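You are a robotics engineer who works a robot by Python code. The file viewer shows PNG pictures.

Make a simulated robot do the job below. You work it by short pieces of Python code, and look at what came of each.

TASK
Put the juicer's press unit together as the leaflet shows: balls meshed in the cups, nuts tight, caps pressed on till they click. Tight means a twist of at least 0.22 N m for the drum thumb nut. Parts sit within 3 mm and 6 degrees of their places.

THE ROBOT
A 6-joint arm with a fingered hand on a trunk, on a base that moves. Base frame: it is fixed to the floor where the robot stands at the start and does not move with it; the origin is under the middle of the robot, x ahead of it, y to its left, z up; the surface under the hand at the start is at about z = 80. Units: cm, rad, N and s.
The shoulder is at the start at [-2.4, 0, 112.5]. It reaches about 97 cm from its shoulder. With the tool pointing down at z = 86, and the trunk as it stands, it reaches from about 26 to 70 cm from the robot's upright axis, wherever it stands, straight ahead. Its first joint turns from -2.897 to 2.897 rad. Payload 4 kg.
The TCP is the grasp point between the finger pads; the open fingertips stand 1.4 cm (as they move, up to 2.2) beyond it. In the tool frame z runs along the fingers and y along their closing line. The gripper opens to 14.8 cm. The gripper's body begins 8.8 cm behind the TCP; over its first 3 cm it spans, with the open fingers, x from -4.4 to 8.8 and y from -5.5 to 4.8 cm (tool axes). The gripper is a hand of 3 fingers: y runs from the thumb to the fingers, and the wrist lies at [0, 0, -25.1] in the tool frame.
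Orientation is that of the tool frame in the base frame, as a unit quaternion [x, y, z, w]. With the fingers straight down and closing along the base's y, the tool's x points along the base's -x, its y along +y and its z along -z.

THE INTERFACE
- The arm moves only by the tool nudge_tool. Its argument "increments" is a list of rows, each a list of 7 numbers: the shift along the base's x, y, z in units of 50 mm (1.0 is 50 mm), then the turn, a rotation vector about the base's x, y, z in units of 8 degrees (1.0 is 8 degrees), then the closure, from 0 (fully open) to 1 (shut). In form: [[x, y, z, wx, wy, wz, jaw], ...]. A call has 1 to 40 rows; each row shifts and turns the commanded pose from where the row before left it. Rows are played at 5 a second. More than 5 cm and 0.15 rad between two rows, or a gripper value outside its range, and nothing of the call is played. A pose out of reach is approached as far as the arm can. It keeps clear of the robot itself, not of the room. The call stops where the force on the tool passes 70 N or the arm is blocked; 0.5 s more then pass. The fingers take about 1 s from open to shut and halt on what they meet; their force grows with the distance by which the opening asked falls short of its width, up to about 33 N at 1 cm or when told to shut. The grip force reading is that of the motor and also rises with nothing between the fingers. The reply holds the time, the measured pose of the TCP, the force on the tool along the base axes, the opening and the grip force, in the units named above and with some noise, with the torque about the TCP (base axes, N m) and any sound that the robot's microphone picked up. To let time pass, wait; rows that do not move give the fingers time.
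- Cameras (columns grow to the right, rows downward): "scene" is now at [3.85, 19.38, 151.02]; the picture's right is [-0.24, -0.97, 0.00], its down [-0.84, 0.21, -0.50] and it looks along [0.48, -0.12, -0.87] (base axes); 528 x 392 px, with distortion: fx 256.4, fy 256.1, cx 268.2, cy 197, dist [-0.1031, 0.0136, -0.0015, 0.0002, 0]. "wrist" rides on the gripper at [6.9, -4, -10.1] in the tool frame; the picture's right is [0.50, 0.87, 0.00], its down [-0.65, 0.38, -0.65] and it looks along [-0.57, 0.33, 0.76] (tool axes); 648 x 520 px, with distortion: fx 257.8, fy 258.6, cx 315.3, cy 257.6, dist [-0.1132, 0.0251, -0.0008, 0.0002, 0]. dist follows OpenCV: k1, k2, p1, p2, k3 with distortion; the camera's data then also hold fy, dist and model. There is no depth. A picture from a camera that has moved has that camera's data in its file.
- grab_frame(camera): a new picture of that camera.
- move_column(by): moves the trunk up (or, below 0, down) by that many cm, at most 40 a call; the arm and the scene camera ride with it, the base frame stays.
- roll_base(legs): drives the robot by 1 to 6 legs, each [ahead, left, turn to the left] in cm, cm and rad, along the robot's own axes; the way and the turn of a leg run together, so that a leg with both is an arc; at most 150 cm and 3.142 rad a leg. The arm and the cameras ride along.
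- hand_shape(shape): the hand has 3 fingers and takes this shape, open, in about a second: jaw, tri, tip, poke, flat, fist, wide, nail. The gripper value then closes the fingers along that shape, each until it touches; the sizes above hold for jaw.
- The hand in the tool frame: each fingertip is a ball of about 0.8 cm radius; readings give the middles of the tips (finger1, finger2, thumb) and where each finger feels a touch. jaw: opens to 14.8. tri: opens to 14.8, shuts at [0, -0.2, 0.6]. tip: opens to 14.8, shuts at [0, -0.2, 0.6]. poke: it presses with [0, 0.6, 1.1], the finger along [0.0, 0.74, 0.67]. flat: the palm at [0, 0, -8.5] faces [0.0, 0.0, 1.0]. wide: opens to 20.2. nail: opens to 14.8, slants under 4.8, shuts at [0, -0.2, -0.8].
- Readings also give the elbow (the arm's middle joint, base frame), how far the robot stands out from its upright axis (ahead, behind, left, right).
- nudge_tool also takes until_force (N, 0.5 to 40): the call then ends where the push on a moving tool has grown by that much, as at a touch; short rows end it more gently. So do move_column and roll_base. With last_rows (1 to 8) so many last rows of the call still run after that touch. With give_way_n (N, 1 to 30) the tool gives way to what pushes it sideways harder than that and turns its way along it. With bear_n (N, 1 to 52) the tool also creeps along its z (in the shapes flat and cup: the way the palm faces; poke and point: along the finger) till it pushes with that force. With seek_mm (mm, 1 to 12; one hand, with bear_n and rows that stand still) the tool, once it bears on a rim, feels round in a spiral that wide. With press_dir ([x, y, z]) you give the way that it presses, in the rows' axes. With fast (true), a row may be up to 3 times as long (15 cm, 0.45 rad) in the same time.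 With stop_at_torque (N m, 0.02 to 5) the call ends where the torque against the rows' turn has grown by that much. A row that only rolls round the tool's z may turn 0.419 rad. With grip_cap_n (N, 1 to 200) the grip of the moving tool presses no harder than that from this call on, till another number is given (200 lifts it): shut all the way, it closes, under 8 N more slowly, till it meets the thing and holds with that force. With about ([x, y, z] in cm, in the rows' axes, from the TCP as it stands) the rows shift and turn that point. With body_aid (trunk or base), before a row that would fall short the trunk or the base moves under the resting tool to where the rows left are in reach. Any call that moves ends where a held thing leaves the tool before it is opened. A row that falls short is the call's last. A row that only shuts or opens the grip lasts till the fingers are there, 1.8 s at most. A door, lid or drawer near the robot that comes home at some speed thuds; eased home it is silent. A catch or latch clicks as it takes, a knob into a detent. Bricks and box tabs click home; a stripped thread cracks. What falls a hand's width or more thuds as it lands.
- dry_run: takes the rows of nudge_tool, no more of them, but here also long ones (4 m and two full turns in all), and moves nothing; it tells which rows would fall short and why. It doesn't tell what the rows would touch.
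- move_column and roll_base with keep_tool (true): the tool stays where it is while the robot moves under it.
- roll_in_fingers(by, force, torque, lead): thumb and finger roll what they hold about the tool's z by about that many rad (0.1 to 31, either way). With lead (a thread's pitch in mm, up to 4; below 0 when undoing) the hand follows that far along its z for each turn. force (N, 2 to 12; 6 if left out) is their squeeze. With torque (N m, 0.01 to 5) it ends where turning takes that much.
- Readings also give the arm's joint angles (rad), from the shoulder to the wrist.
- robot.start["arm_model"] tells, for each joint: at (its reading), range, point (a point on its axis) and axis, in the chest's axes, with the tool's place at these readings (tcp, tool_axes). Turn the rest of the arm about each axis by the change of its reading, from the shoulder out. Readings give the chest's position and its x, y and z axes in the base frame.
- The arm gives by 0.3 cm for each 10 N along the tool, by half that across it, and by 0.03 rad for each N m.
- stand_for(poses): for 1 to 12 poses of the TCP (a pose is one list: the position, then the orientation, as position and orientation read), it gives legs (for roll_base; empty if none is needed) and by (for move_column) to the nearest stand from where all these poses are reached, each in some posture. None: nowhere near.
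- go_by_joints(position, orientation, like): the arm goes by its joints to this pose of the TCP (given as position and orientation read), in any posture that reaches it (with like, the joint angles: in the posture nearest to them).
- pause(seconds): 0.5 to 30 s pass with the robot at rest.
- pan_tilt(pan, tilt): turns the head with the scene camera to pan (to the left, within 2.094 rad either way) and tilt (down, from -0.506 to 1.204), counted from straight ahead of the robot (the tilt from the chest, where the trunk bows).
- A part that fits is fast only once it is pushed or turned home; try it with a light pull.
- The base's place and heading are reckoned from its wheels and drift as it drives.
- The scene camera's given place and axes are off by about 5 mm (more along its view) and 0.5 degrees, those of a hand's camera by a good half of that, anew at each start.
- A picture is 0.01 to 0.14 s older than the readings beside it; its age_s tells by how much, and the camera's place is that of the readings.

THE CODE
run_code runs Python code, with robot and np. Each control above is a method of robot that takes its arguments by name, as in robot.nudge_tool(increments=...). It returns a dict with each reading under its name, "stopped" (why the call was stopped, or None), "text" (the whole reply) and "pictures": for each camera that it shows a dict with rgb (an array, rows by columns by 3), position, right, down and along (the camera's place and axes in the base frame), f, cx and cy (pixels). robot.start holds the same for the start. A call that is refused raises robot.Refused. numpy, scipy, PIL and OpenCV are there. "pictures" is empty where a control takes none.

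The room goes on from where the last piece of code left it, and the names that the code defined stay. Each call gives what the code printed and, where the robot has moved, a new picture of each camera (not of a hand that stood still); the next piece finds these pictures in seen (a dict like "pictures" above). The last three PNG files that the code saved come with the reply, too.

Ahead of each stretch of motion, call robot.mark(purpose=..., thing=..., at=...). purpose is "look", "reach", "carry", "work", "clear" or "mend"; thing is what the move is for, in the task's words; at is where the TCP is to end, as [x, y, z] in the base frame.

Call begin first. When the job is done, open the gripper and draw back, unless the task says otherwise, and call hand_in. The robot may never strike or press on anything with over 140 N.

Request:
begin()

```text
The code runs in /workdir/runs/start0.
time_s: 0.0
position: [28.7, -19.32, 118.61]
orientation: [0.0, 1.0, 0.0, 0.0]
contact_force: [0.5, -0.1, -0.8]
wrist_torque: [0.06, -0.03, 0.01]
grip_width: 14.79
grip_force: 0.1
shape: jaw
fingertips: [[7.09, 4.08, 0.61], [-7.05, 4.04, 0.64], [-0.02, -8.24, 0.56]]
joint angles: [0.628, -0.147, 0.0, 1.906, 0.082, 1.276, -2.218]
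elbow: [1.14, 1.08, 149.95]
trunk travel left (down, up): [-27.5, 4.2]
robot x, y, heading: [0.14, 0.1, 0.003]
stands out: [36.9, 27.8, 34.7, 28.5]
chest position: [-5.5, -0.03, 112.98]
chest axes: [[0.9912, 0.0, -0.1322], [0.0, 1.0, 0.0], [0.1322, 0.0, 0.9912]]
head pan, tilt: [-0.239, 1.051]
at 0 s; pictures: scene, wrist
```

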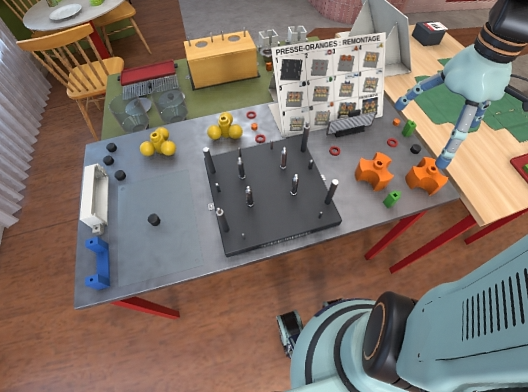

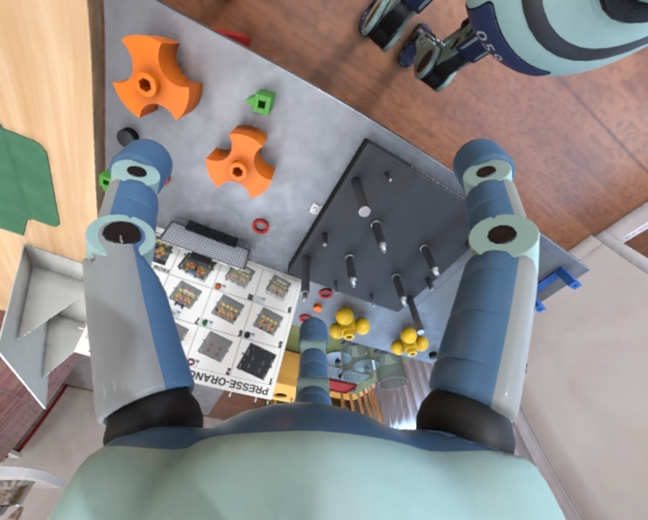

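```python
import numpy as np, cv2
from PIL import Image
print(robot.start.keys())
for k,v in robot.start.items():
    if k not in ('pictures',): print(k, v)
for c,p in robot.start['pictures'].items():
    print(c, {k:v for k,v in p.items() if k!='rgb'})
def crop(rgb, x0,y0,x1,y1, s, name):
    im = cv2.resize(rgb[y0:y1,x0:x1], None, fx=s, fy=s, interpolation=cv2.INTER_CUBIC)
    Image.fromarray(im).save(name)
sc = robot.start['pictures']['scene']['rgb']; wr = robot.start['pictures']['wrist']['rgb']
crop(sc, 60,20,470,320, 3.5, 'a.png')
crop(sc, 265,25,395,145, 8, 'b.png')
crop(wr[::-1,::-1], 648-320,520-420,648-130,520-200, 5, 'c.png')
```

```text
dict_keys(['stopped', 'text', 'time_s', 'position', 'orientation', 'contact_force', 'wrist_torque', 'grip_width', 'grip_force', 'shape', 'fingertips', 'joint angles', 'elbow', 'trunk travel left (down, up)', 'robot x, y, heading', 'stands out', 'chest position', 'chest axes', 'head pan, tilt', 'pictures', 'arm_model'])
stopped None
text time_s: 0.0
position: [28.7, -19.32, 118.61]
orientation: [0.0, 1.0, 0.0, 0.0]
contact_force: [0.5, -0.1, -0.8]
wrist_torque: [0.06, -0.03, 0.01]
grip_width: 14.79
grip_force: 0.1
shape: jaw
fingertips: [[7.09, 4.08, 0.61], [-7.05, 4.04, 0.64], [-0.02, -8.24, 0.56]]
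joint angles: [0.628, -0.147, 0.0, 1.906, 0.082, 1.276, -2.218]
elbow: [1.14, 1.08, 149.95]
trunk travel left (down, up): [-27.5, 4.2]
robot x, y, heading: [0.14, 0.1, 0.003]
stands out: [36.9, 27.8, 34.7, 28.5]
chest position: [-5.5, -0.03, 112.98]
chest axes: [[0.9912, 0.0, -0.1322], [0.0, 1.0, 0.0], [0.1322, 0.0, 0.9912]]
head pan, tilt: [-0.239, 1.051]
time_s 0.0
position [28.7, -19.32, 118.61]
orientation [0.0, 1.0, 0.0, 0.0]
contact_force [0.5, -0.1, -0.8]
wrist_torque [0.06, -0.03, 0.01]
grip_width 14.79
grip_force 0.1
shape jaw
fingertips [[7.09, 4.08, 0.61], [-7.05, 4.04, 0.64], [-0.02, -8.24, 0.56]]
joint angles [0.628, -0.147, 0.0, 1.906, 0.082, 1.276, -2.218]
elbow [1.14, 1.08, 149.95]
trunk travel left (down, up) [-27.5, 4.2]
robot x, y, heading [0.14, 0.1, 0.003]
stands out [36.9, 27.8, 34.7, 28.5]
chest position [-5.5, -0.03, 112.98]
chest axes [[0.9912, 0.0, -0.1322], [0.0, 1.0, 0.0], [0.1322, 0.0, 0.9912]]
head pan, tilt [-0.239, 1.051]
arm_model {'at': [0.62867, -0.14626, 0.0, 1.90573, 0.08168, 1.27531, -2.21919], 'range': [[-2.86234, 2.86234], [-1.46608, 2.05949], [0.0, 0.0], [0.03491, 2.56563], [-2.86234, 2.86234], [-2.00713, 2.00713], [-3.00197, 3.00197]], 'point': [[3.0, 0.0, -16.75], [3.0, 0.0, 0.0], [1.68, 0.96, 11.11], [1.63, 1.0, 37.59], [10.99, -5.81, 39.26], [29.66, -19.39, 34.85], [30.59, -19.39, 27.91]], 'axis': [[0.0, 0.0, -1.0], [0.5881, 0.8088, 0.0], [0.0, 0.0, 0.0], [0.5881, 0.8088, 0.0], [0.7945, -0.5777, -0.1875], [0.5985, 0.7971, 0.0802], [0.1327, 0.0, -0.9912]], 'slides': [False, False, False, False, False, False, False], 'tcp': [32.99, -19.39, 10.0], 'tool_axes': [[-0.9912, 0.0, -0.1327], [0.0, 1.0, 0.0], [0.1327, 0.0, -0.9912]]}
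scene {'position': array([  3.85,  19.38, 151.02]), 'right': array([-0.2374, -0.9714,  0.    ]), 'down': array([-0.8432,  0.2061, -0.4966]), 'along': array([ 0.4824, -0.1179, -0.868 ]), 'f': 256.4, 'cx': 268.2, 'cy': 197.0, 'fy': 256.1, 'dist': array([-0.1031,  0.0136, -0.0015,  0.0002,  0.    ]), 'model': 'radial', 'age_s': 0.104}
wrist {'position': array([ 21.95, -23.47, 128.45]), 'right': array([-4.992e-01,  8.665e-01,  1.000e-04]), 'down': array([0.6563, 0.378 , 0.653 ]), 'along': array([ 0.5657,  0.326 , -0.7573]), 'f': 257.8, 'cx': 315.3, 'cy': 257.6, 'fy': 258.6, 'dist': array([-0.1132,  0.0251, -0.0008,  0.0002,  0.    ]), 'model': 'radial', 'age_s': 0.111}
at 0 s; pictures: a.png, b.png, c.png
```

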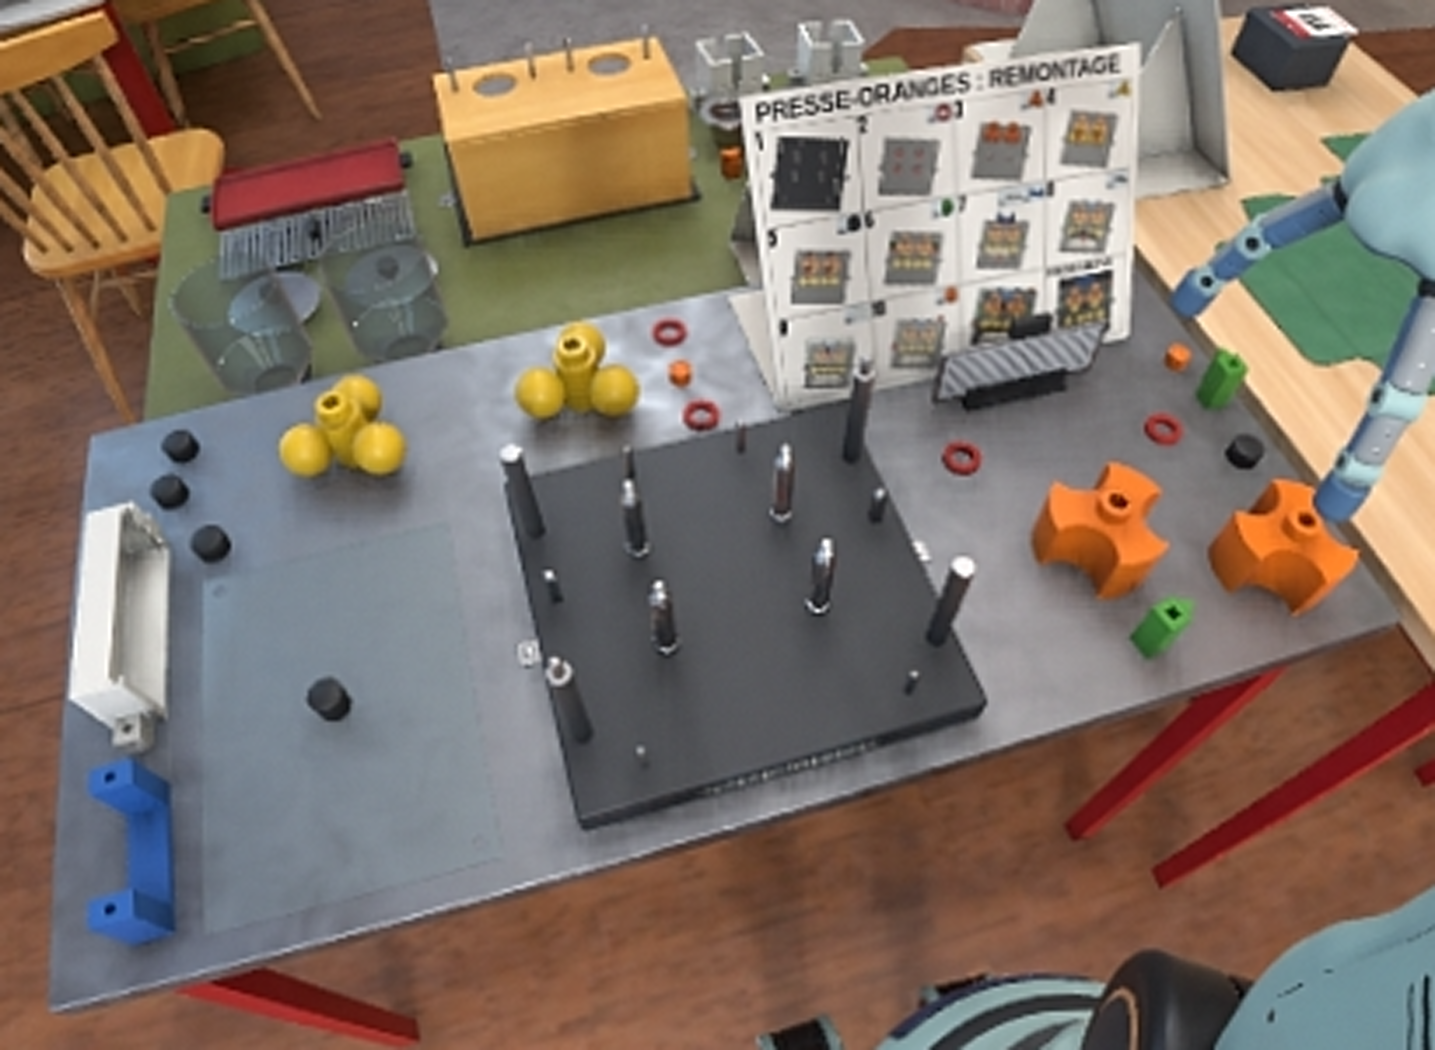

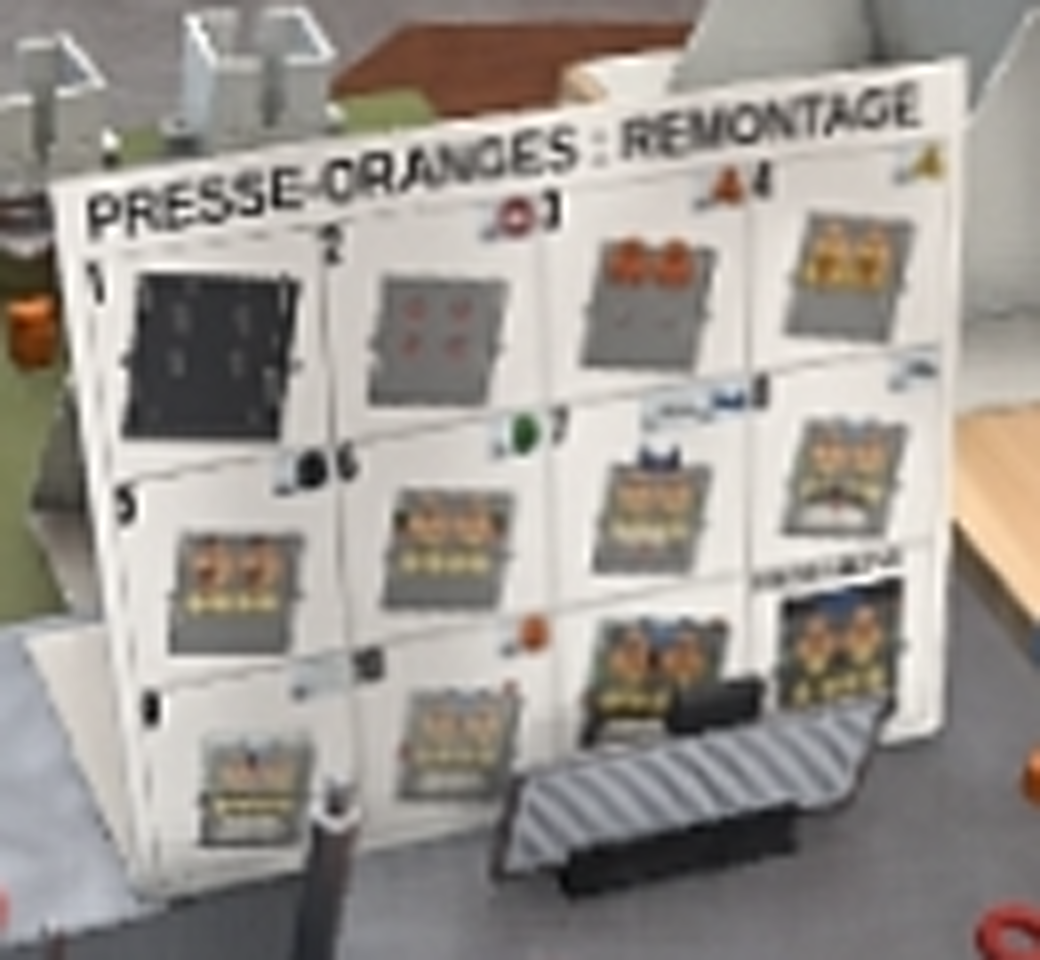

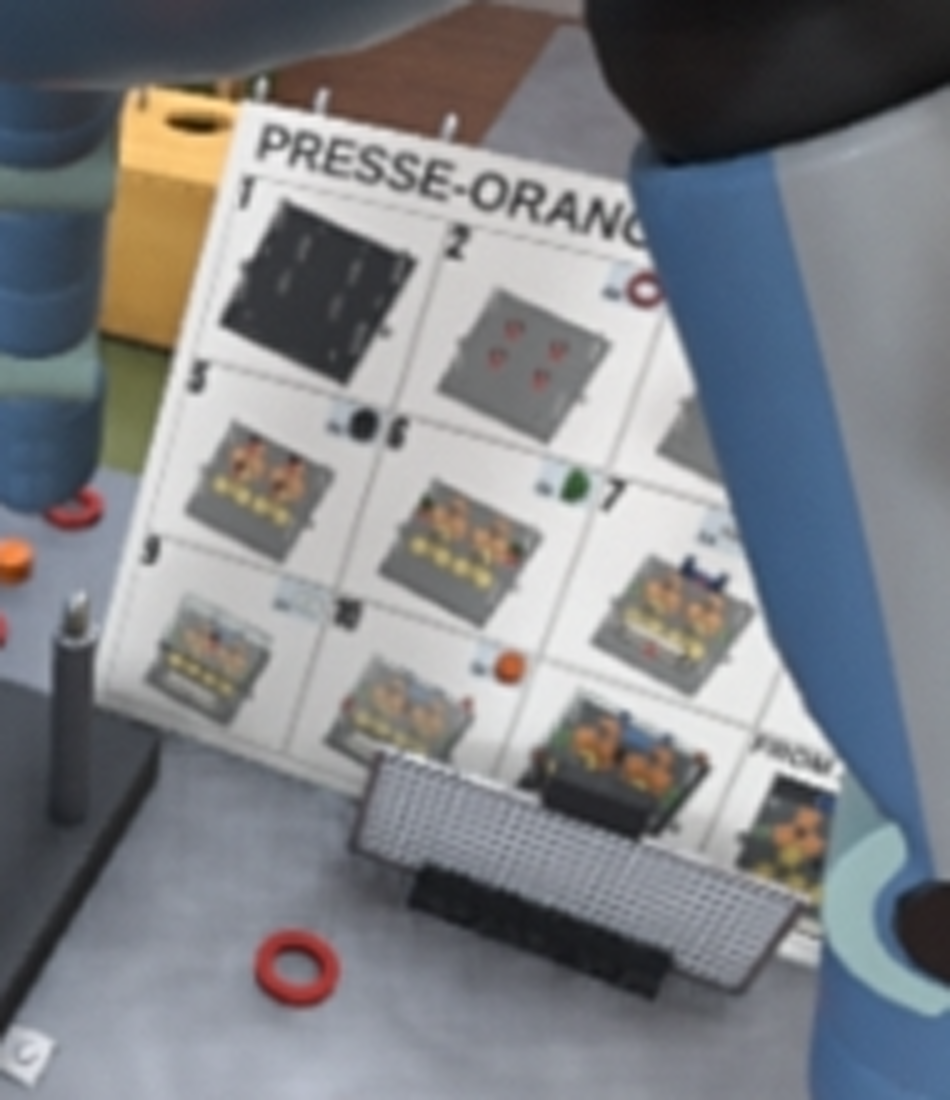

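```python
from scipy.spatial.transform import Rotation as R
import time, pickle
np.set_printoptions(precision=2, suppress=True, linewidth=160)
def K(p): return np.array([[p['f'],0,p['cx']],[0,p.get('fy',p['f']),p['cy']],[0,0,1.]])
def axes(p): return np.array([p['right'],p['down'],p['along']],float)
def ray(p,uv):
    uv=np.asarray(uv,float).reshape(-1,1,2)
    n=cv2.undistortPointsIter(uv,K(p),np.asarray(p['dist'],float),None,None,(cv2.TERM_CRITERIA_COUNT|cv2.TERM_CRITERIA_EPS,50,1e-9)).reshape(-1,2)
    d=np.c_[n,np.ones(len(n))]@axes(p)
    return d/np.linalg.norm(d,axis=1,keepdims=True)
def onz(p,uv,z):
    d=ray(p,uv); o=np.asarray(p['position'],float)
    P=o+d*((z-o[2])/d[:,2])[:,None]
    return P[0] if np.ndim(uv)==1 else P
def proj(p,P):
    one=np.ndim(P)==1
    P=np.asarray(P,float).reshape(-1,3)
    c=(P-np.asarray(p['position']))@axes(p).T
    x=c[:,0]/c[:,2]; y=c[:,1]/c[:,2]; k1,k2,p1,p2,k3=p['dist']
    r2=x*x+y*y; f=1+k1*r2+k2*r2*r2+k3*r2**3
    xd=x*f+2*p1*x*y+p2*(r2+2*x*x); yd=y*f+p1*(r2+2*y*y)+2*p2*x*y
    uv=np.c_[xd*p['f']+p['cx'], yd*p.get('fy',p['f'])+p['cy']]
    return uv[0] if one else uv
def tri(obs):
    A=np.zeros((3,3)); b=np.zeros(3)
    for p,uv in obs:
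        d=ray(p,uv)[0]; M=np.eye(3)-np.outer(d,d); A+=M; b+=M@np.asarray(p['position'])
    X=np.linalg.solve(A,b)
    return X,[proj(p,X)-np.asarray(uv) for p,uv in obs]
def avg(cam,n=6):
    ps=[robot.grab_frame(camera=cam)['pictures'][cam] for i in range(n)]
    p=dict(ps[-1]); p['rgb']=np.mean([q['rgb'].astype(float) for q in ps],0).round().astype(np.uint8)
    for k in ('position','right','down','along'): p[k]=np.mean([q[k] for q in ps],0)
    p['spread']=np.std([q['position'] for q in ps],0)
    return p
def ortho(p,x0,x1,y0,y1,z,s,name=None,grid=5):
    # top view: up = +x, right = -y
    xs=np.arange(x1,x0,-1/s); ys=np.arange(y1,y0,-1/s)
    X,Y=np.meshgrid(xs,ys,indexing='ij')
    P=np.c_[X.ravel(),Y.ravel(),np.full(X.size,z)]
    uv=proj(p,P).reshape(X.shape+(2,)).astype(np.float32)
    im=cv2.remap(p['rgb'],uv[...,0],uv[...,1],cv2.INTER_CUBIC)
    if grid:
        for x in np.arange(np.ceil(x0/grid)*grid,x1,grid):
            r=int(round((x1-x)*s)); cv2.line(im,(0,r),(10,r),(255,255,0),1); cv2.putText(im,'%g'%x,(12,r+4),0,0.4,(255,255,0),1)
            for y in np.arange(np.ceil(y0/grid)*grid,y1,grid):
                c=int(round((y1-y)*s)); cv2.drawMarker(im,(c,r),(0,255,255),cv2.MARKER_CROSS,5,1)
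        for y in np.arange(np.ceil(y0/grid)*grid,y1,grid):
            c=int(round((y1-y)*s)); cv2.line(im,(c,0),(c,10),(255,255,0),1); cv2.putText(im,'%g'%y,(c-8,22),0,0.4,(255,255,0),1)
    if name: Image.fromarray(im).save(name)
    return im
S0=avg('scene',8); W0=avg('wrist',8)
print(S0['position'],S0['spread'],W0['position'],W0['spread'])
ortho(S0,15,80,-45,70,80,12,'a.png')
ortho(W0,15,80,-45,70,80,12,'b.png')
```

```text
[  3.85  19.38 151.02] [0. 0. 0.] [ 21.95 -23.47 128.45] [0. 0. 0.]
at 0 s; pictures: a.png, b.png
```

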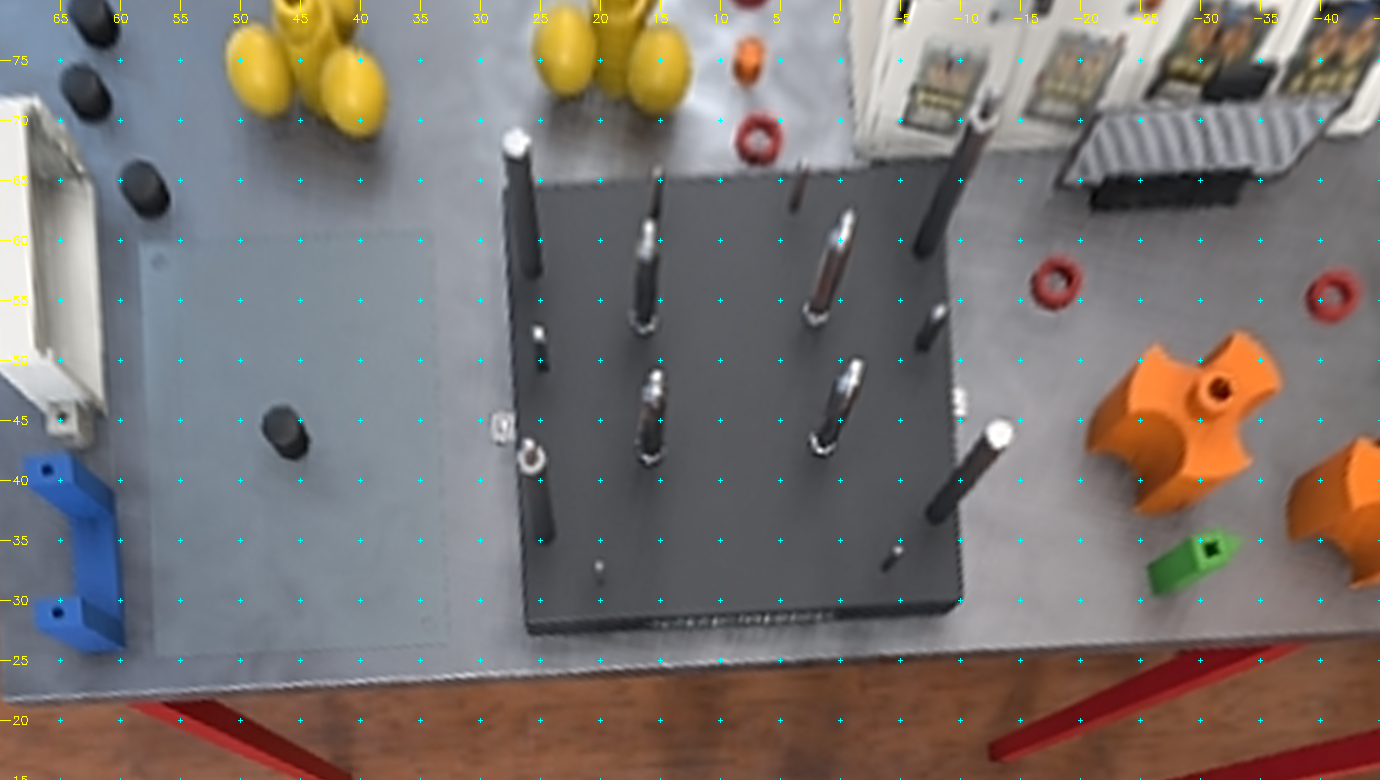

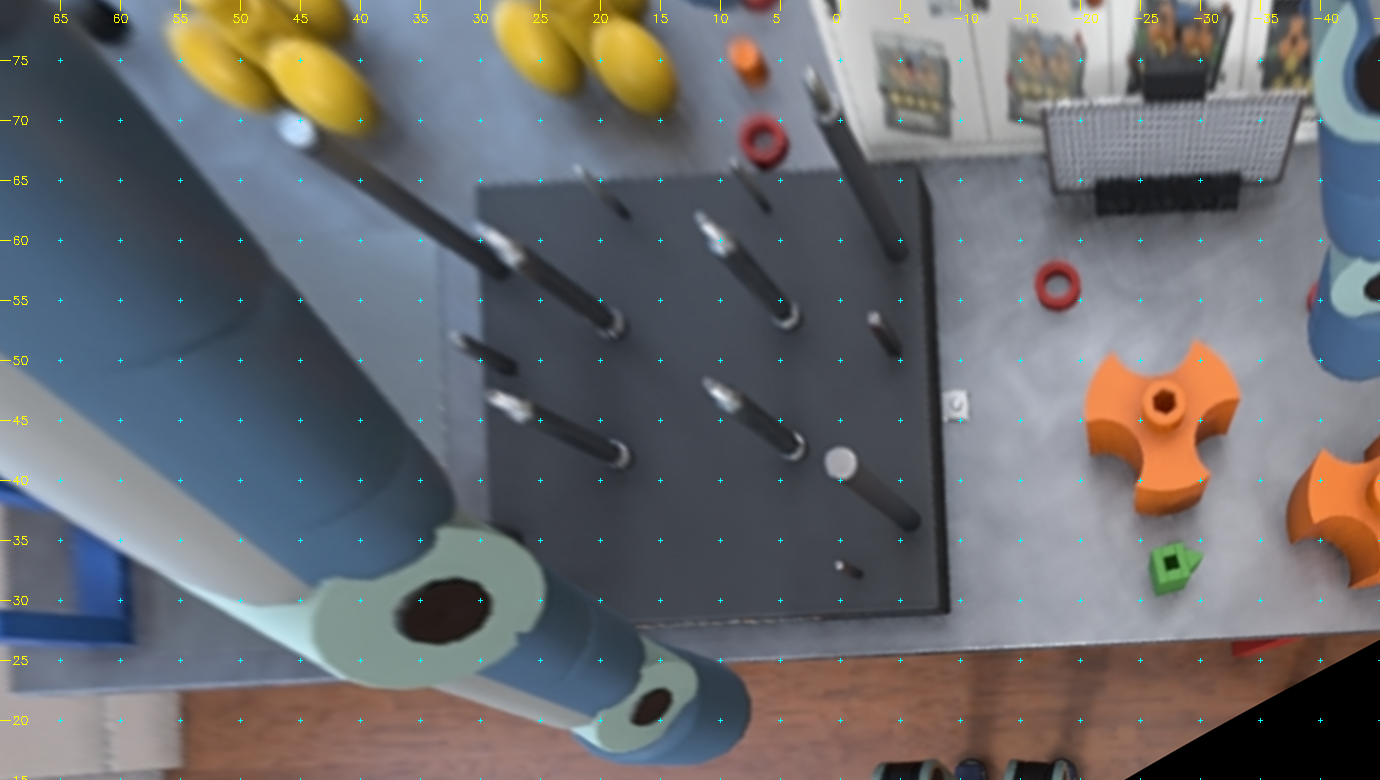

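```python
ortho(S0,15,100,-65,80,80,10,'a.png')
crop(W0['rgb'],90,20,320,280,5,'b.png')
crop(S0['rgb'],320,95,470,215,9,'c.png')
```

```text
at 0 s; pictures: a.png, b.png, c.png
```

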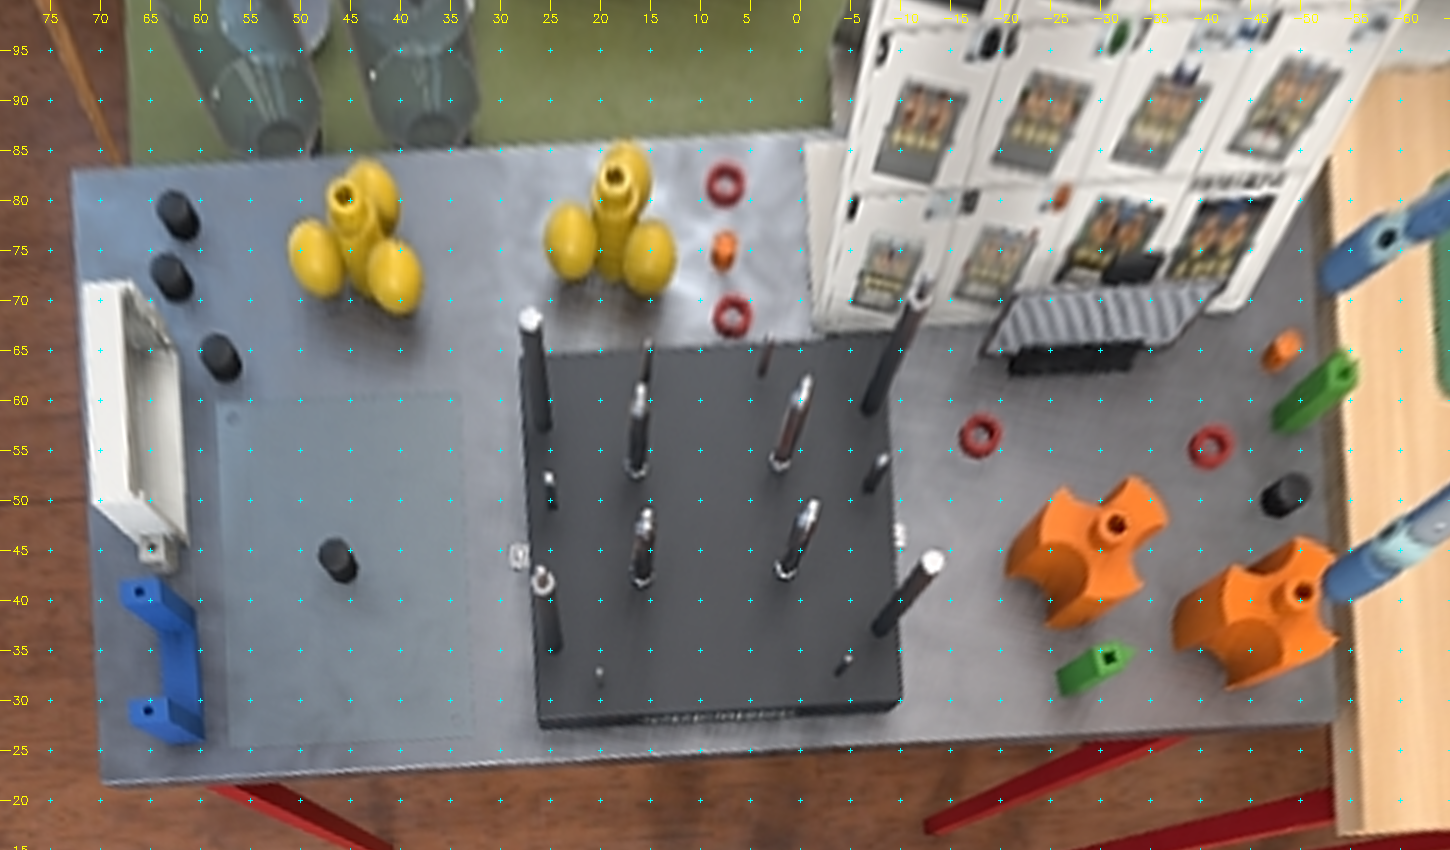

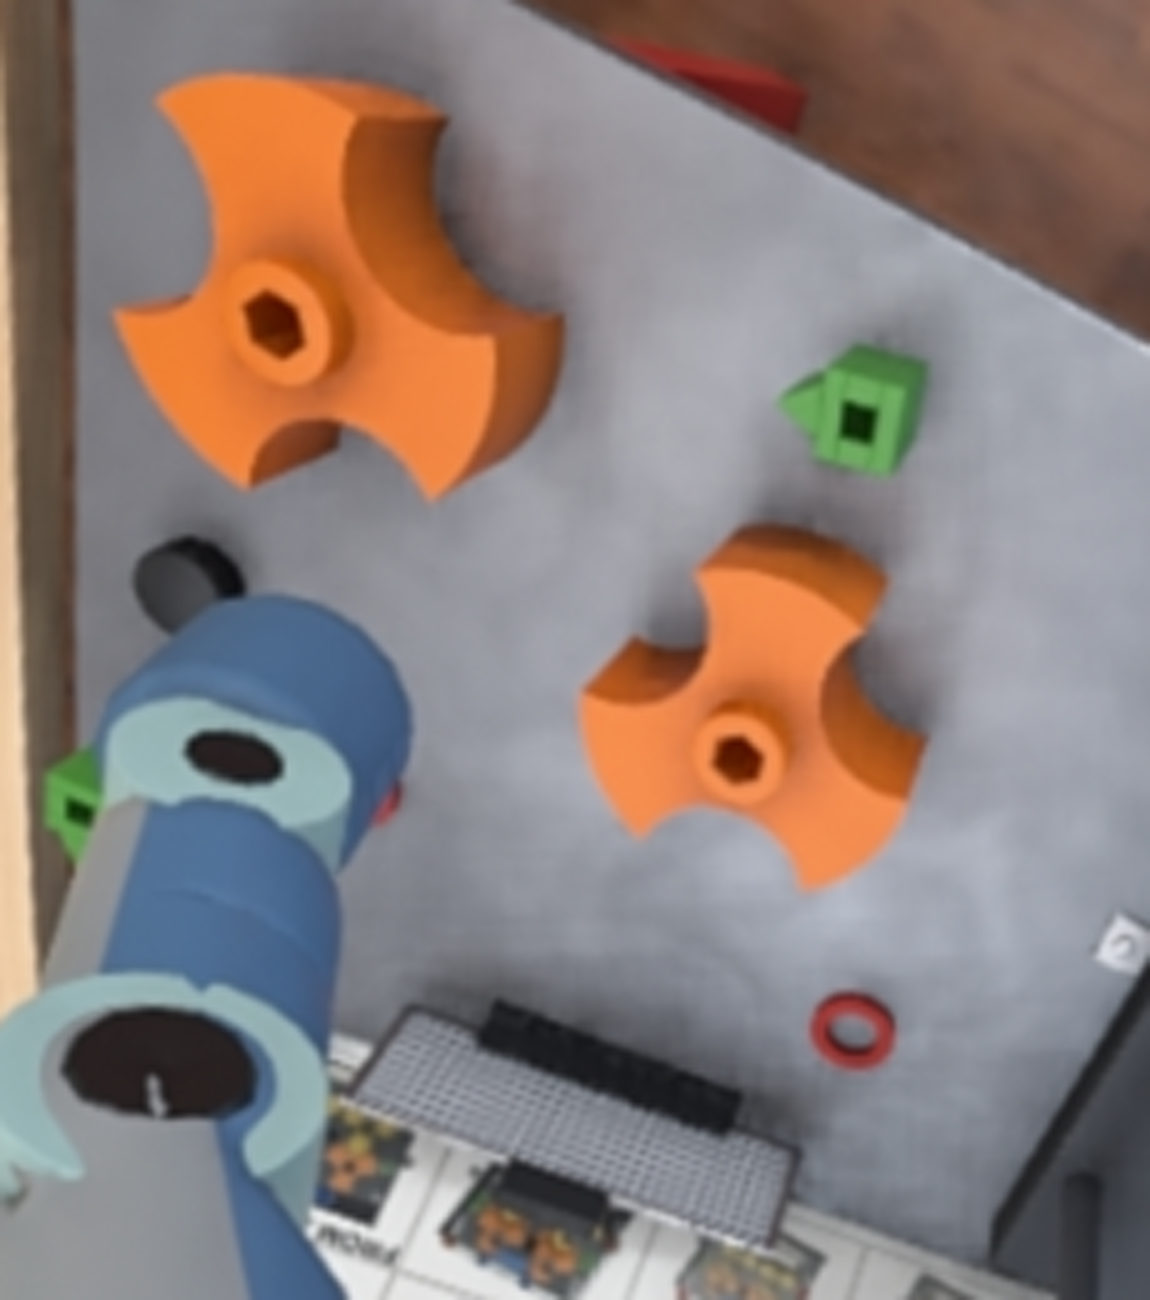

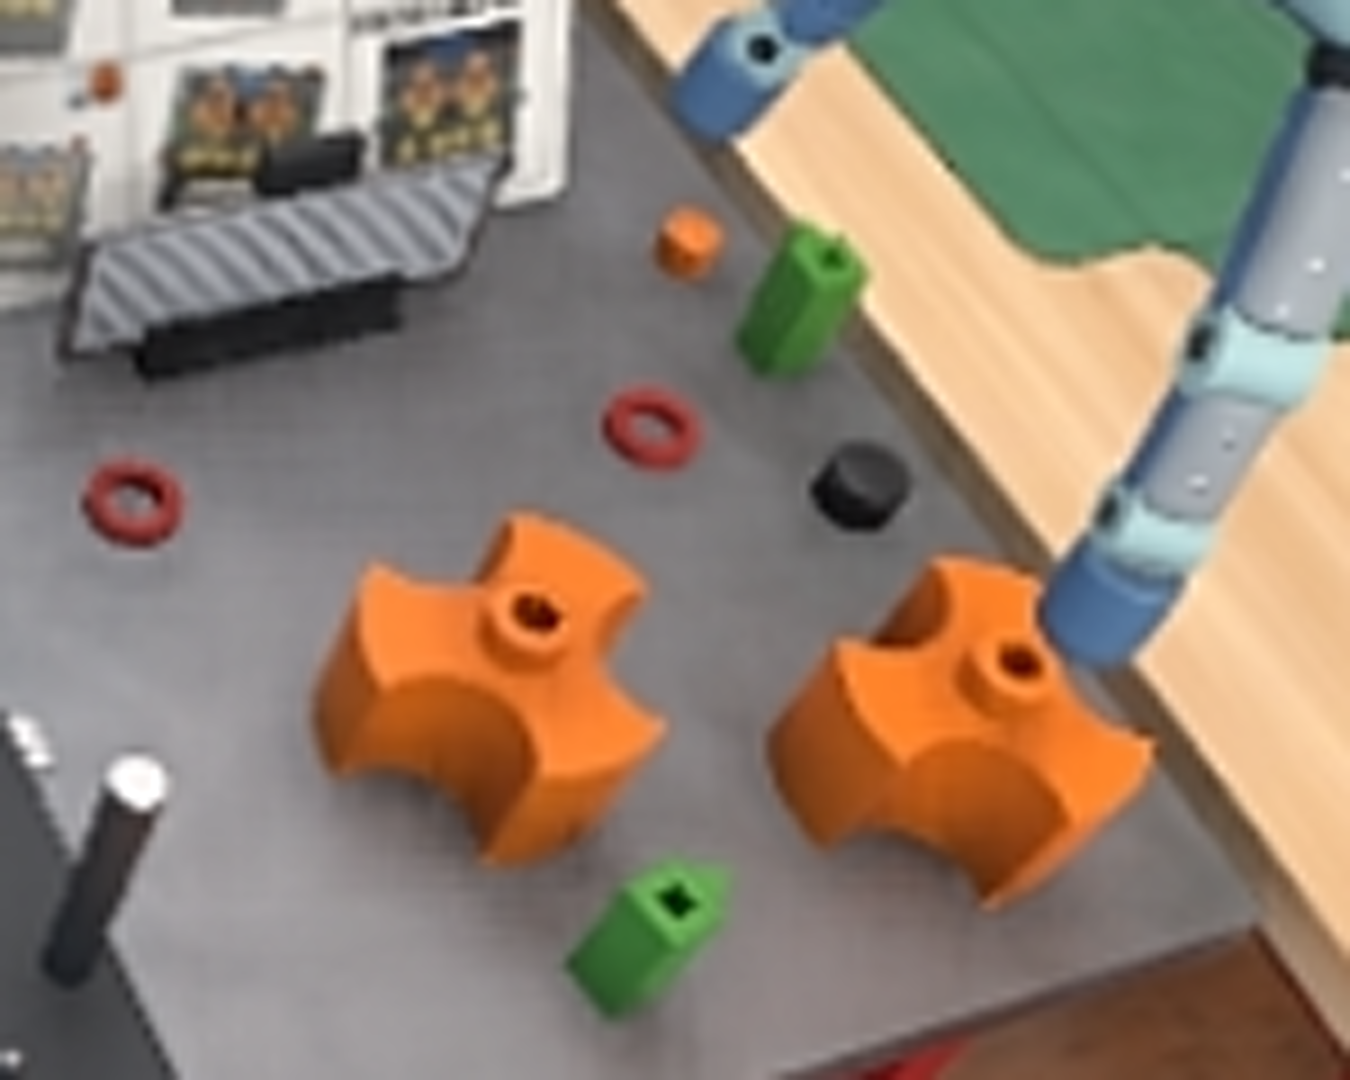

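```python
print('leaflet TL',tri([(S0,(271.5,48.1)),(W0,(270.4,399))]))
print('leaflet BL',onz(S0,(282.5,137.5),80),'BR',onz(S0,(383.1,116.9),80))
def gcrop(rgb,x0,y0,x1,y1,s,name=None,step=10,pts=None,gain=1.0,gamma=1.0):
    x0,y0,x1,y1=map(int,(x0,y0,x1,y1))
    M=np.array([[s,0,-x0*s],[0,s,-y0*s]],float)
    im=cv2.warpAffine(rgb,M,(int((x1-x0)*s),int((y1-y0)*s)),flags=cv2.INTER_CUBIC)
    if gain!=1 or gamma!=1: im=(np.clip(im/255.*gain,0,1)**gamma*255).astype(np.uint8)
    for x in range(int(np.ceil(x0/step))*step,x1,step):
        c=int((x-x0)*s); cv2.line(im,(c,0),(c,8),(255,255,0),1); cv2.putText(im,str(x),(c-12,20),0,0.4,(255,255,0),1)
        for y in range(int(np.ceil(y0/step))*step,y1,step):
            cv2.circle(im,(c,int((y-y0)*s)),1,(0,255,255),-1)
    for y in range(int(np.ceil(y0/step))*step,y1,step):
        r=int((y-y0)*s); cv2.line(im,(0,r),(8,r),(255,255,0),1); cv2.putText(im,str(y),(10,r+4),0,0.4,(255,255,0),1)
    if pts is not None:
        for u,v in np.reshape(pts,(-1,2)):
            if np.isfinite(u) and abs(u)<1e4 and abs(v)<1e4:
                cv2.circle(im,(int(round((u-x0)*s*16)),int(round((v-y0)*s*16))),20,(255,0,255),-1,cv2.LINE_AA,4)
    if name: Image.fromarray(im).save(name)
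    return im
gcrop(S0['rgb'],195,115,350,265,8,'a.png',gamma=0.7)
gcrop(W0['rgb'],280,130,470,345,6,'b.png',gamma=0.7)
for P in ([56,-18,81],[55,-41,81],[68,6.5,81],[81,7.5,81],[72,44,88],[77.5,61.5,82],[64,-47,82],[33,62,85]):
    r=robot.stand_for(poses=[P+[0,1,0,0]])
    print(P, r['text'] if isinstance(r,dict) and 'text' in r else r)
```

```text
leaflet TL (array([ 82.37,  -0.91, 105.74]), [array([ 0.04, -0.2 ]), array([ 0.12, -0.2 ])])
leaflet BL [66.74 -1.44 80.  ] BR [ 68.47 -44.11  80.  ]
[56, -18, 81] legs: [[7.5, 0.0, 0.0]]
by: 0.0
[55, -41, 81] legs: [[7.5, -15.0, 0.0]]
by: 0.0
[68, 6.5, 81] legs: [[15.0, 0.0, 0.0]]
by: 0.0
[81, 7.5, 81] legs: [[30.0, -15.0, 0.0]]
by: -20.0
[72, 44, 88] legs: [[22.5, 30.0, 0.0]]
by: -20.0
[77.5, 61.5, 82] legs: [[52.5, 90.0, 0.0]]
by: 0.0
[64, -47, 82] legs: [[15.0, -22.5, 0.0]]
by: 0.0
[33, 62, 85] legs: [[7.5, 15.0, 0.0]]
by: 0.0
at 0 s; pictures: scene, wrist, a.png, b.png
```

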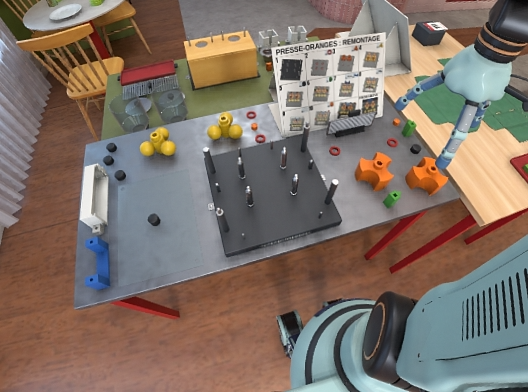

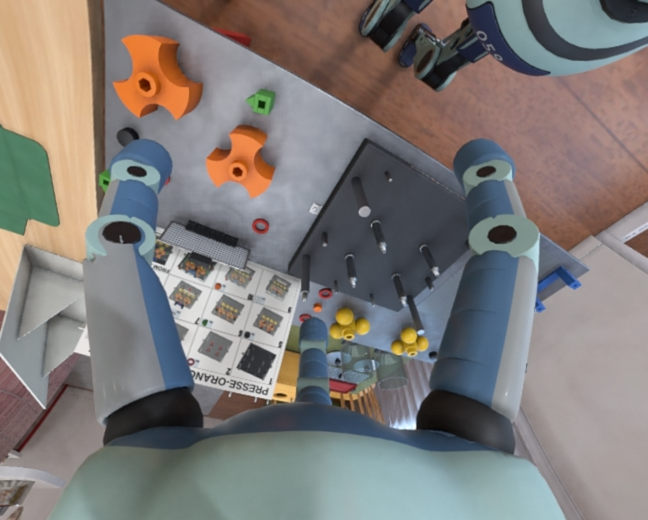

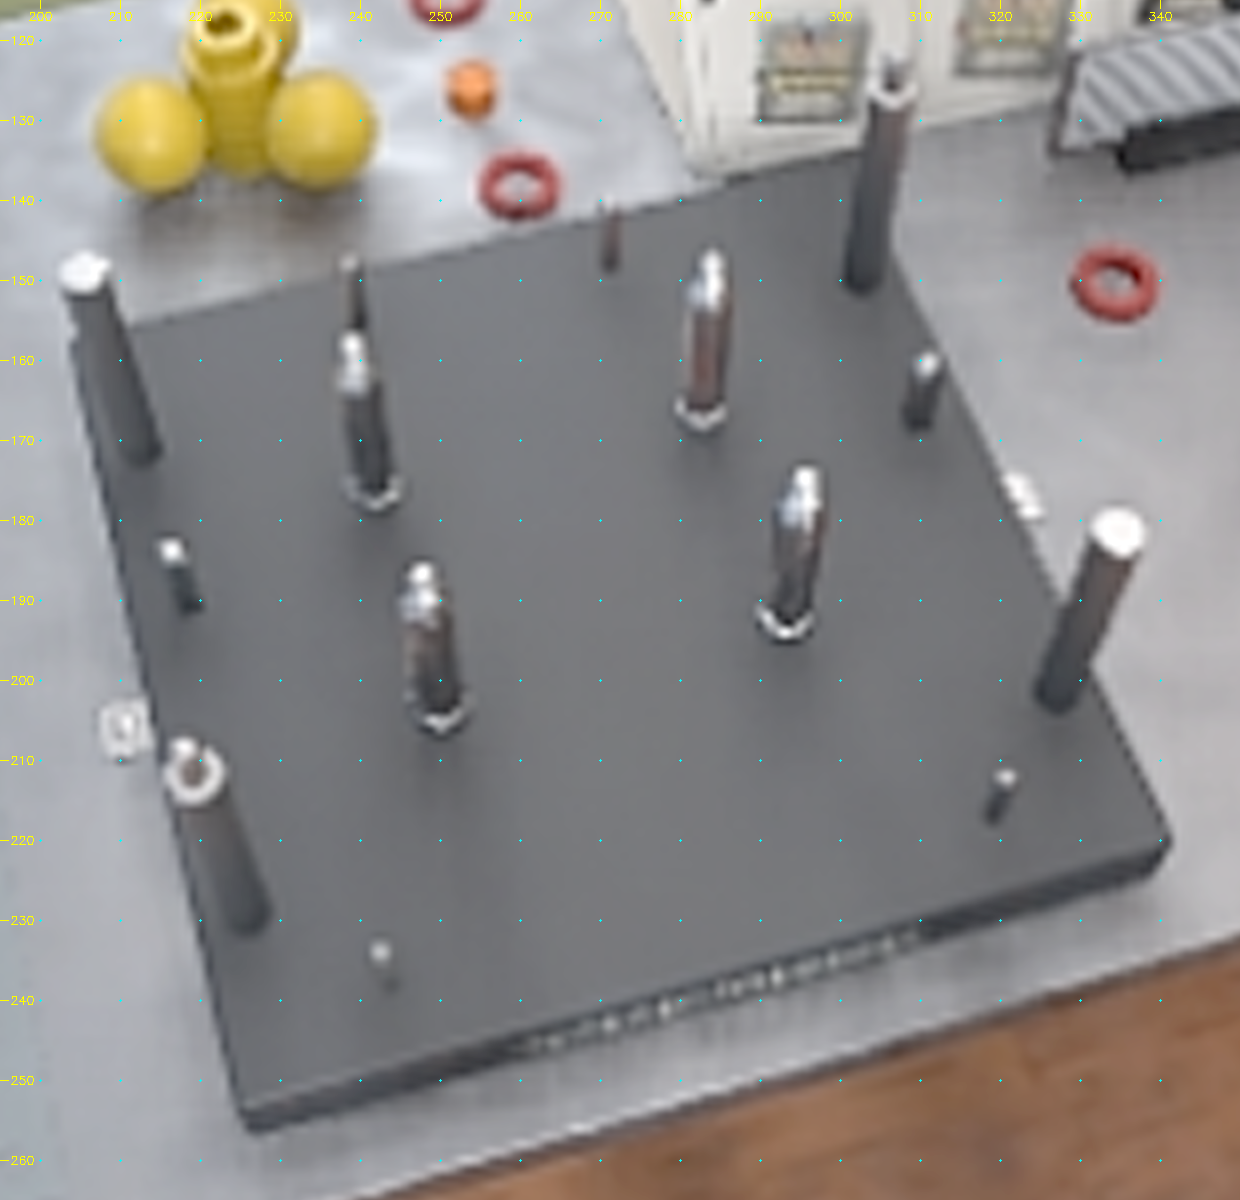

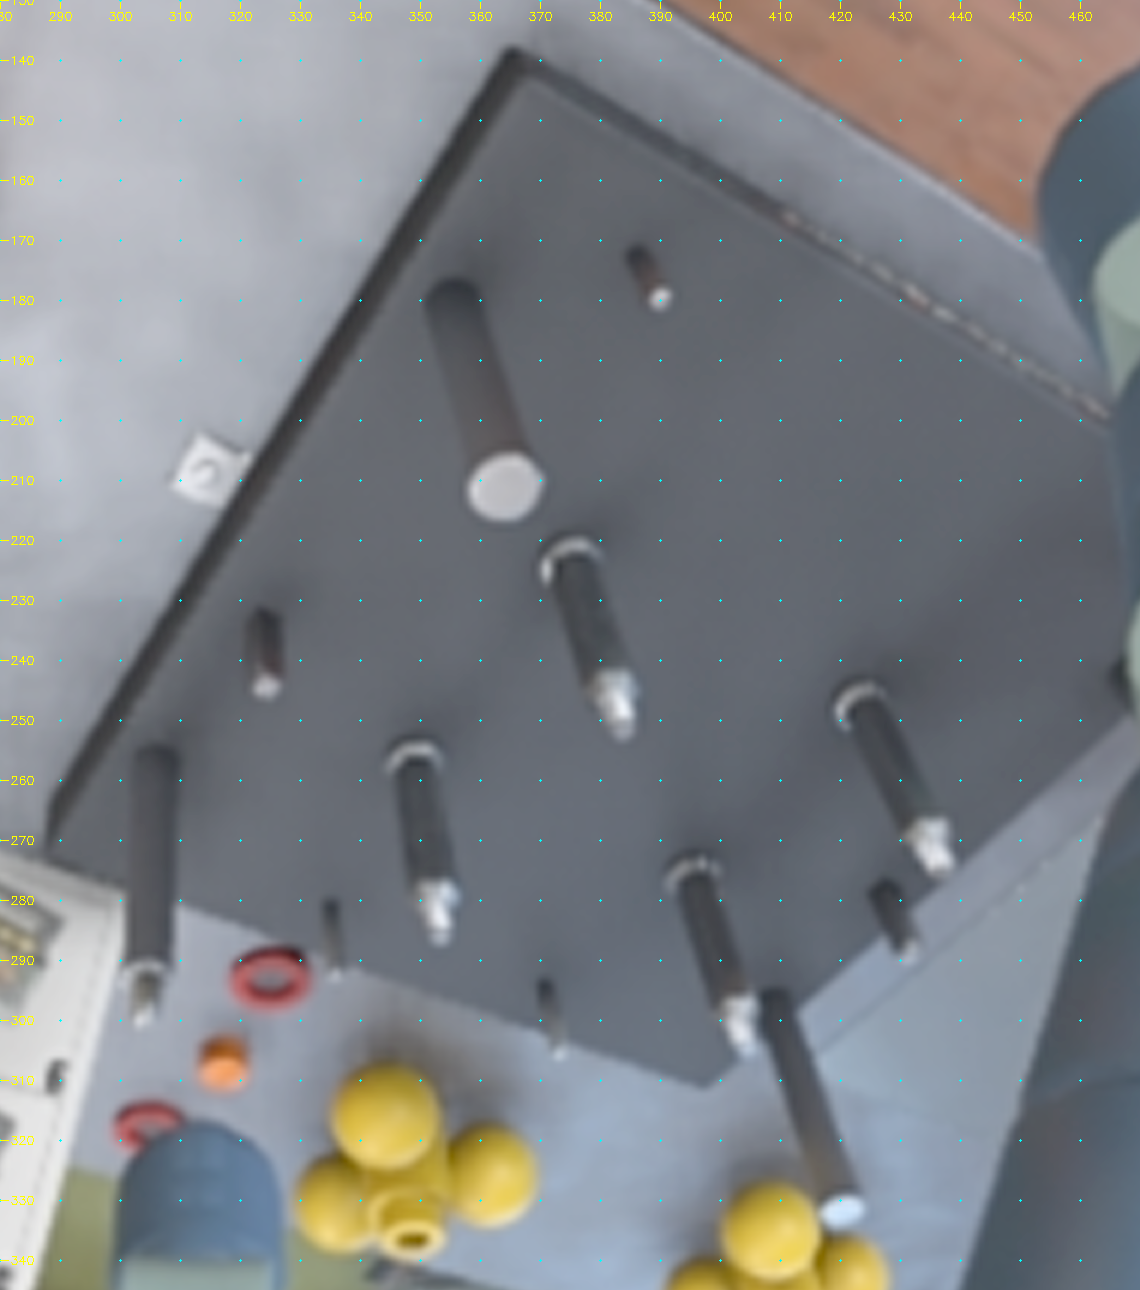

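```python
F0={'shRR':((284,147.3),(353.3,286)),'shRL':((239,157.8),(404.2,304.3)),'shFR':((295.7,174.7),(383.8,251.5)),'shFL':((247.7,186.6),(436.5,274.3)),
'bRR':((282.6,166.2),(349,257)),'bRL':((241.8,176),(395.5,275.5)),'bFR':((293.2,192.2),(375.5,223.8)),'bFL':((250,203.7),(423.5,247.5)),
'postFR':((334.7,181.6),(364.2,211)),'postRL':((205.6,149),(420.3,331.7)),'studRR':((307,122.3),(303.7,299.8)),'postRR':((306.3,126),(304.3,292.5)),
'sqR':((311,160.3),(324.4,244.4)),'sqL':((216.4,183.7),(431.6,288.7)),'pinFR':((320.7,212.1),(390,179.5)),'pinRR':((271.5,140.5),(335.8,292.3)),'pinRL':((238.6,147.8),(373.2,305.2)),
'cornFR':((341.3,220),(366.5,142)),'ring1':((334.3,150.4),(260.6,226)),'ring3':((260,138.2),(325,293)),'cap':((253.9,125.3),(317.3,308.5))}
for k,(a,b) in F0.items():
    X,e=tri([(S0,a),(W0,b)]); print(k,X,e)
Q0=R.from_quat([0,1,0,0])
def rows_to(p0,q0,p1,q1,jaw,n=1):
    dv=(np.asarray(p1,float)-p0)/5/n; dr=(q1*q0.inv()).as_rotvec()/np.radians(8)/n
    return [list(dv)+list(dr)+[jaw]]*n
p0=np.array(robot.start['position'])
for P in ([56,-18,81],[55,-41,81],[68,6.5,81],[81,7.5,81],[72,44,88],[73,18.5,88],[64,-47,82],[33,62,85],[33,24,95],[30,8,88]):
    r=robot.dry_run(increments=rows_to(p0,Q0,P,Q0,0))
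    print(P, r['text'])
```

```text
shRR [51.88  2.78 92.24] [array([0.06, 0.31]), array([-0.17,  0.42])]
shRL [51.26 16.52 92.1 ] [array([0.08, 0.37]), array([-0.17,  0.46])]
shFR [41.54  2.27 92.27] [array([0.08, 0.28]), array([-0.15,  0.41])]
shFL [40.99 15.99 91.92] [array([0.18, 0.58]), array([-0.29,  0.75])]
bRR [51.82  2.78 83.04] [array([0.01, 0.05]), array([-0.02,  0.06])]
bRL [51.11 16.53 82.99] [array([0.08, 0.29]), array([-0.13,  0.35])]
bFR [41.36  2.28 83.22] [array([ 0., -0.]), array([ 0.01, -0.01])]
bFL [40.76 16.03 83.04] [array([-0.08, -0.25]), array([ 0.16, -0.34])]
postFR [35.87 -6.78 93.94] [array([0.1 , 0.26]), array([-0.16,  0.46])]
postRL [55.55 25.47 93.92] [array([-0.01, -0.12]), array([ 0.08, -0.12])]
studRR [57.26 -5.78 95.48] [array([0.01, 0.08]), array([-0.06,  0.12])]
postRR [57.23 -5.79 93.76] [array([0.05, 0.54]), array([-0.34,  0.76])]
sqR [49.22 -5.65 86.75] [array([0.08, 0.33]), array([-0.19,  0.48])]
sqL [47.86 24.63 86.41] [array([0.06, 0.19]), array([-0.06,  0.22])]
pinFR [31.61 -2.79 85.93] [array([0.09, 0.18]), array([-0.1 ,  0.31])]
pinRR [60.4   4.42 86.61] [array([0.02, 0.12]), array([-0.06,  0.16])]
pinRL [59.9  15.63 86.56] [array([0.04, 0.22]), array([-0.1 ,  0.27])]
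cornFR [29.13 -9.1  82.41] [array([0.15, 0.24]), array([-0.13,  0.47])]
ring1 [ 56.37 -17.99  79.92] [array([0.07, 0.31]), array([-0.2 ,  0.47])]
ring3 [68.73  6.65 79.5 ] [array([0.03, 0.17]), array([-0.09,  0.21])]
cap [74.79  7.64 80.54] [array([0.02, 0.15]), array([-0.08,  0.18])]
[56, -18, 81] every row is in reach
fingertips at the last pose, as now bent (base frame): [[48.8, -14.0, 80.3], [63.0, -14.0, 80.3], [55.9, -26.3, 80.3]]
[55, -41, 81] every row is in reach
fingertips at the last pose, as now bent (base frame): [[47.8, -37.0, 80.3], [62.0, -37.0, 80.3], [54.9, -49.3, 80.3]]
[68, 6.5, 81] every row is in reach
fingertips at the last pose, as now bent (base frame): [[60.8, 10.5, 80.3], [75.0, 10.5, 80.3], [67.9, -1.8, 80.3]]
[81, 7.5, 81] would fall short: row 1 (row 1: the arm is stretched; short by 14.5 cm and 0.0 rad; no clear posture reaches the last pose from here; it does with the base 20.0 cm ahead and 0.0 to the left; with body_aid the robot looks for a place from which the rows are in reach)
fingertips at the last pose, as now bent (base frame): [[73.8, 11.5, 80.3], [88.0, 11.5, 80.3], [80.9, -0.8, 80.3]]
[72, 44, 88] would fall short: row 1 (row 1: the arm is stretched; short by 17.2 cm and 0.0 rad; no clear posture reaches the last pose from here; it does with the base 14.1 cm ahead and 14.1 to the left; with body_aid the robot looks for a place from which the rows are in reach)
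fingertips at the last pose, as now bent (base frame): [[64.8, 48.0, 87.3], [79.0, 48.0, 87.3], [71.9, 35.7, 87.3]]
[73, 18.5, 88] would fall short: row 1 (row 1: the arm is stretched; short by 6.5 cm and 0.0 rad; no clear posture reaches the last pose from here; it does with the base 20.0 cm ahead and 0.0 to the left; it does with the tool turned by [0.367, -0.367, 0.0] rad about the base axes; with body_aid the robot looks for a place from which the rows are in reach)
fingertips at the last pose, as now bent (base frame): [[65.8, 22.5, 87.3], [80.0, 22.5, 87.3], [72.9, 10.2, 87.3]]
[64, -47, 82] would fall short: row 1 (row 1: the arm is stretched; short by 11.6 cm and 0.0 rad; no clear posture reaches the last pose from here; it does with the base 20.0 cm ahead and 0.0 to the left; with body_aid the robot looks for a place from which the rows are in reach)
fingertips at the last pose, as now bent (base frame): [[56.8, -43.0, 81.3], [71.0, -43.0, 81.3], [63.9, -55.3, 81.3]]
[33, 62, 85] every row is in reach
fingertips at the last pose, as now bent (base frame): [[25.8, 66.0, 84.3], [40.0, 66.0, 84.3], [32.9, 53.7, 84.3]]
[33, 24, 95] every row is in reach
fingertips at the last pose, as now bent (base frame): [[25.8, 28.0, 94.3], [40.0, 28.0, 94.3], [32.9, 15.7, 94.3]]
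[30, 8, 88] every row is in reach
fingertips at the last pose, as now bent (base frame): [[22.8, 12.0, 87.3], [37.0, 12.0, 87.3], [29.9, -0.3, 87.3]]
at 0 s; pictures: scene, wrist
```

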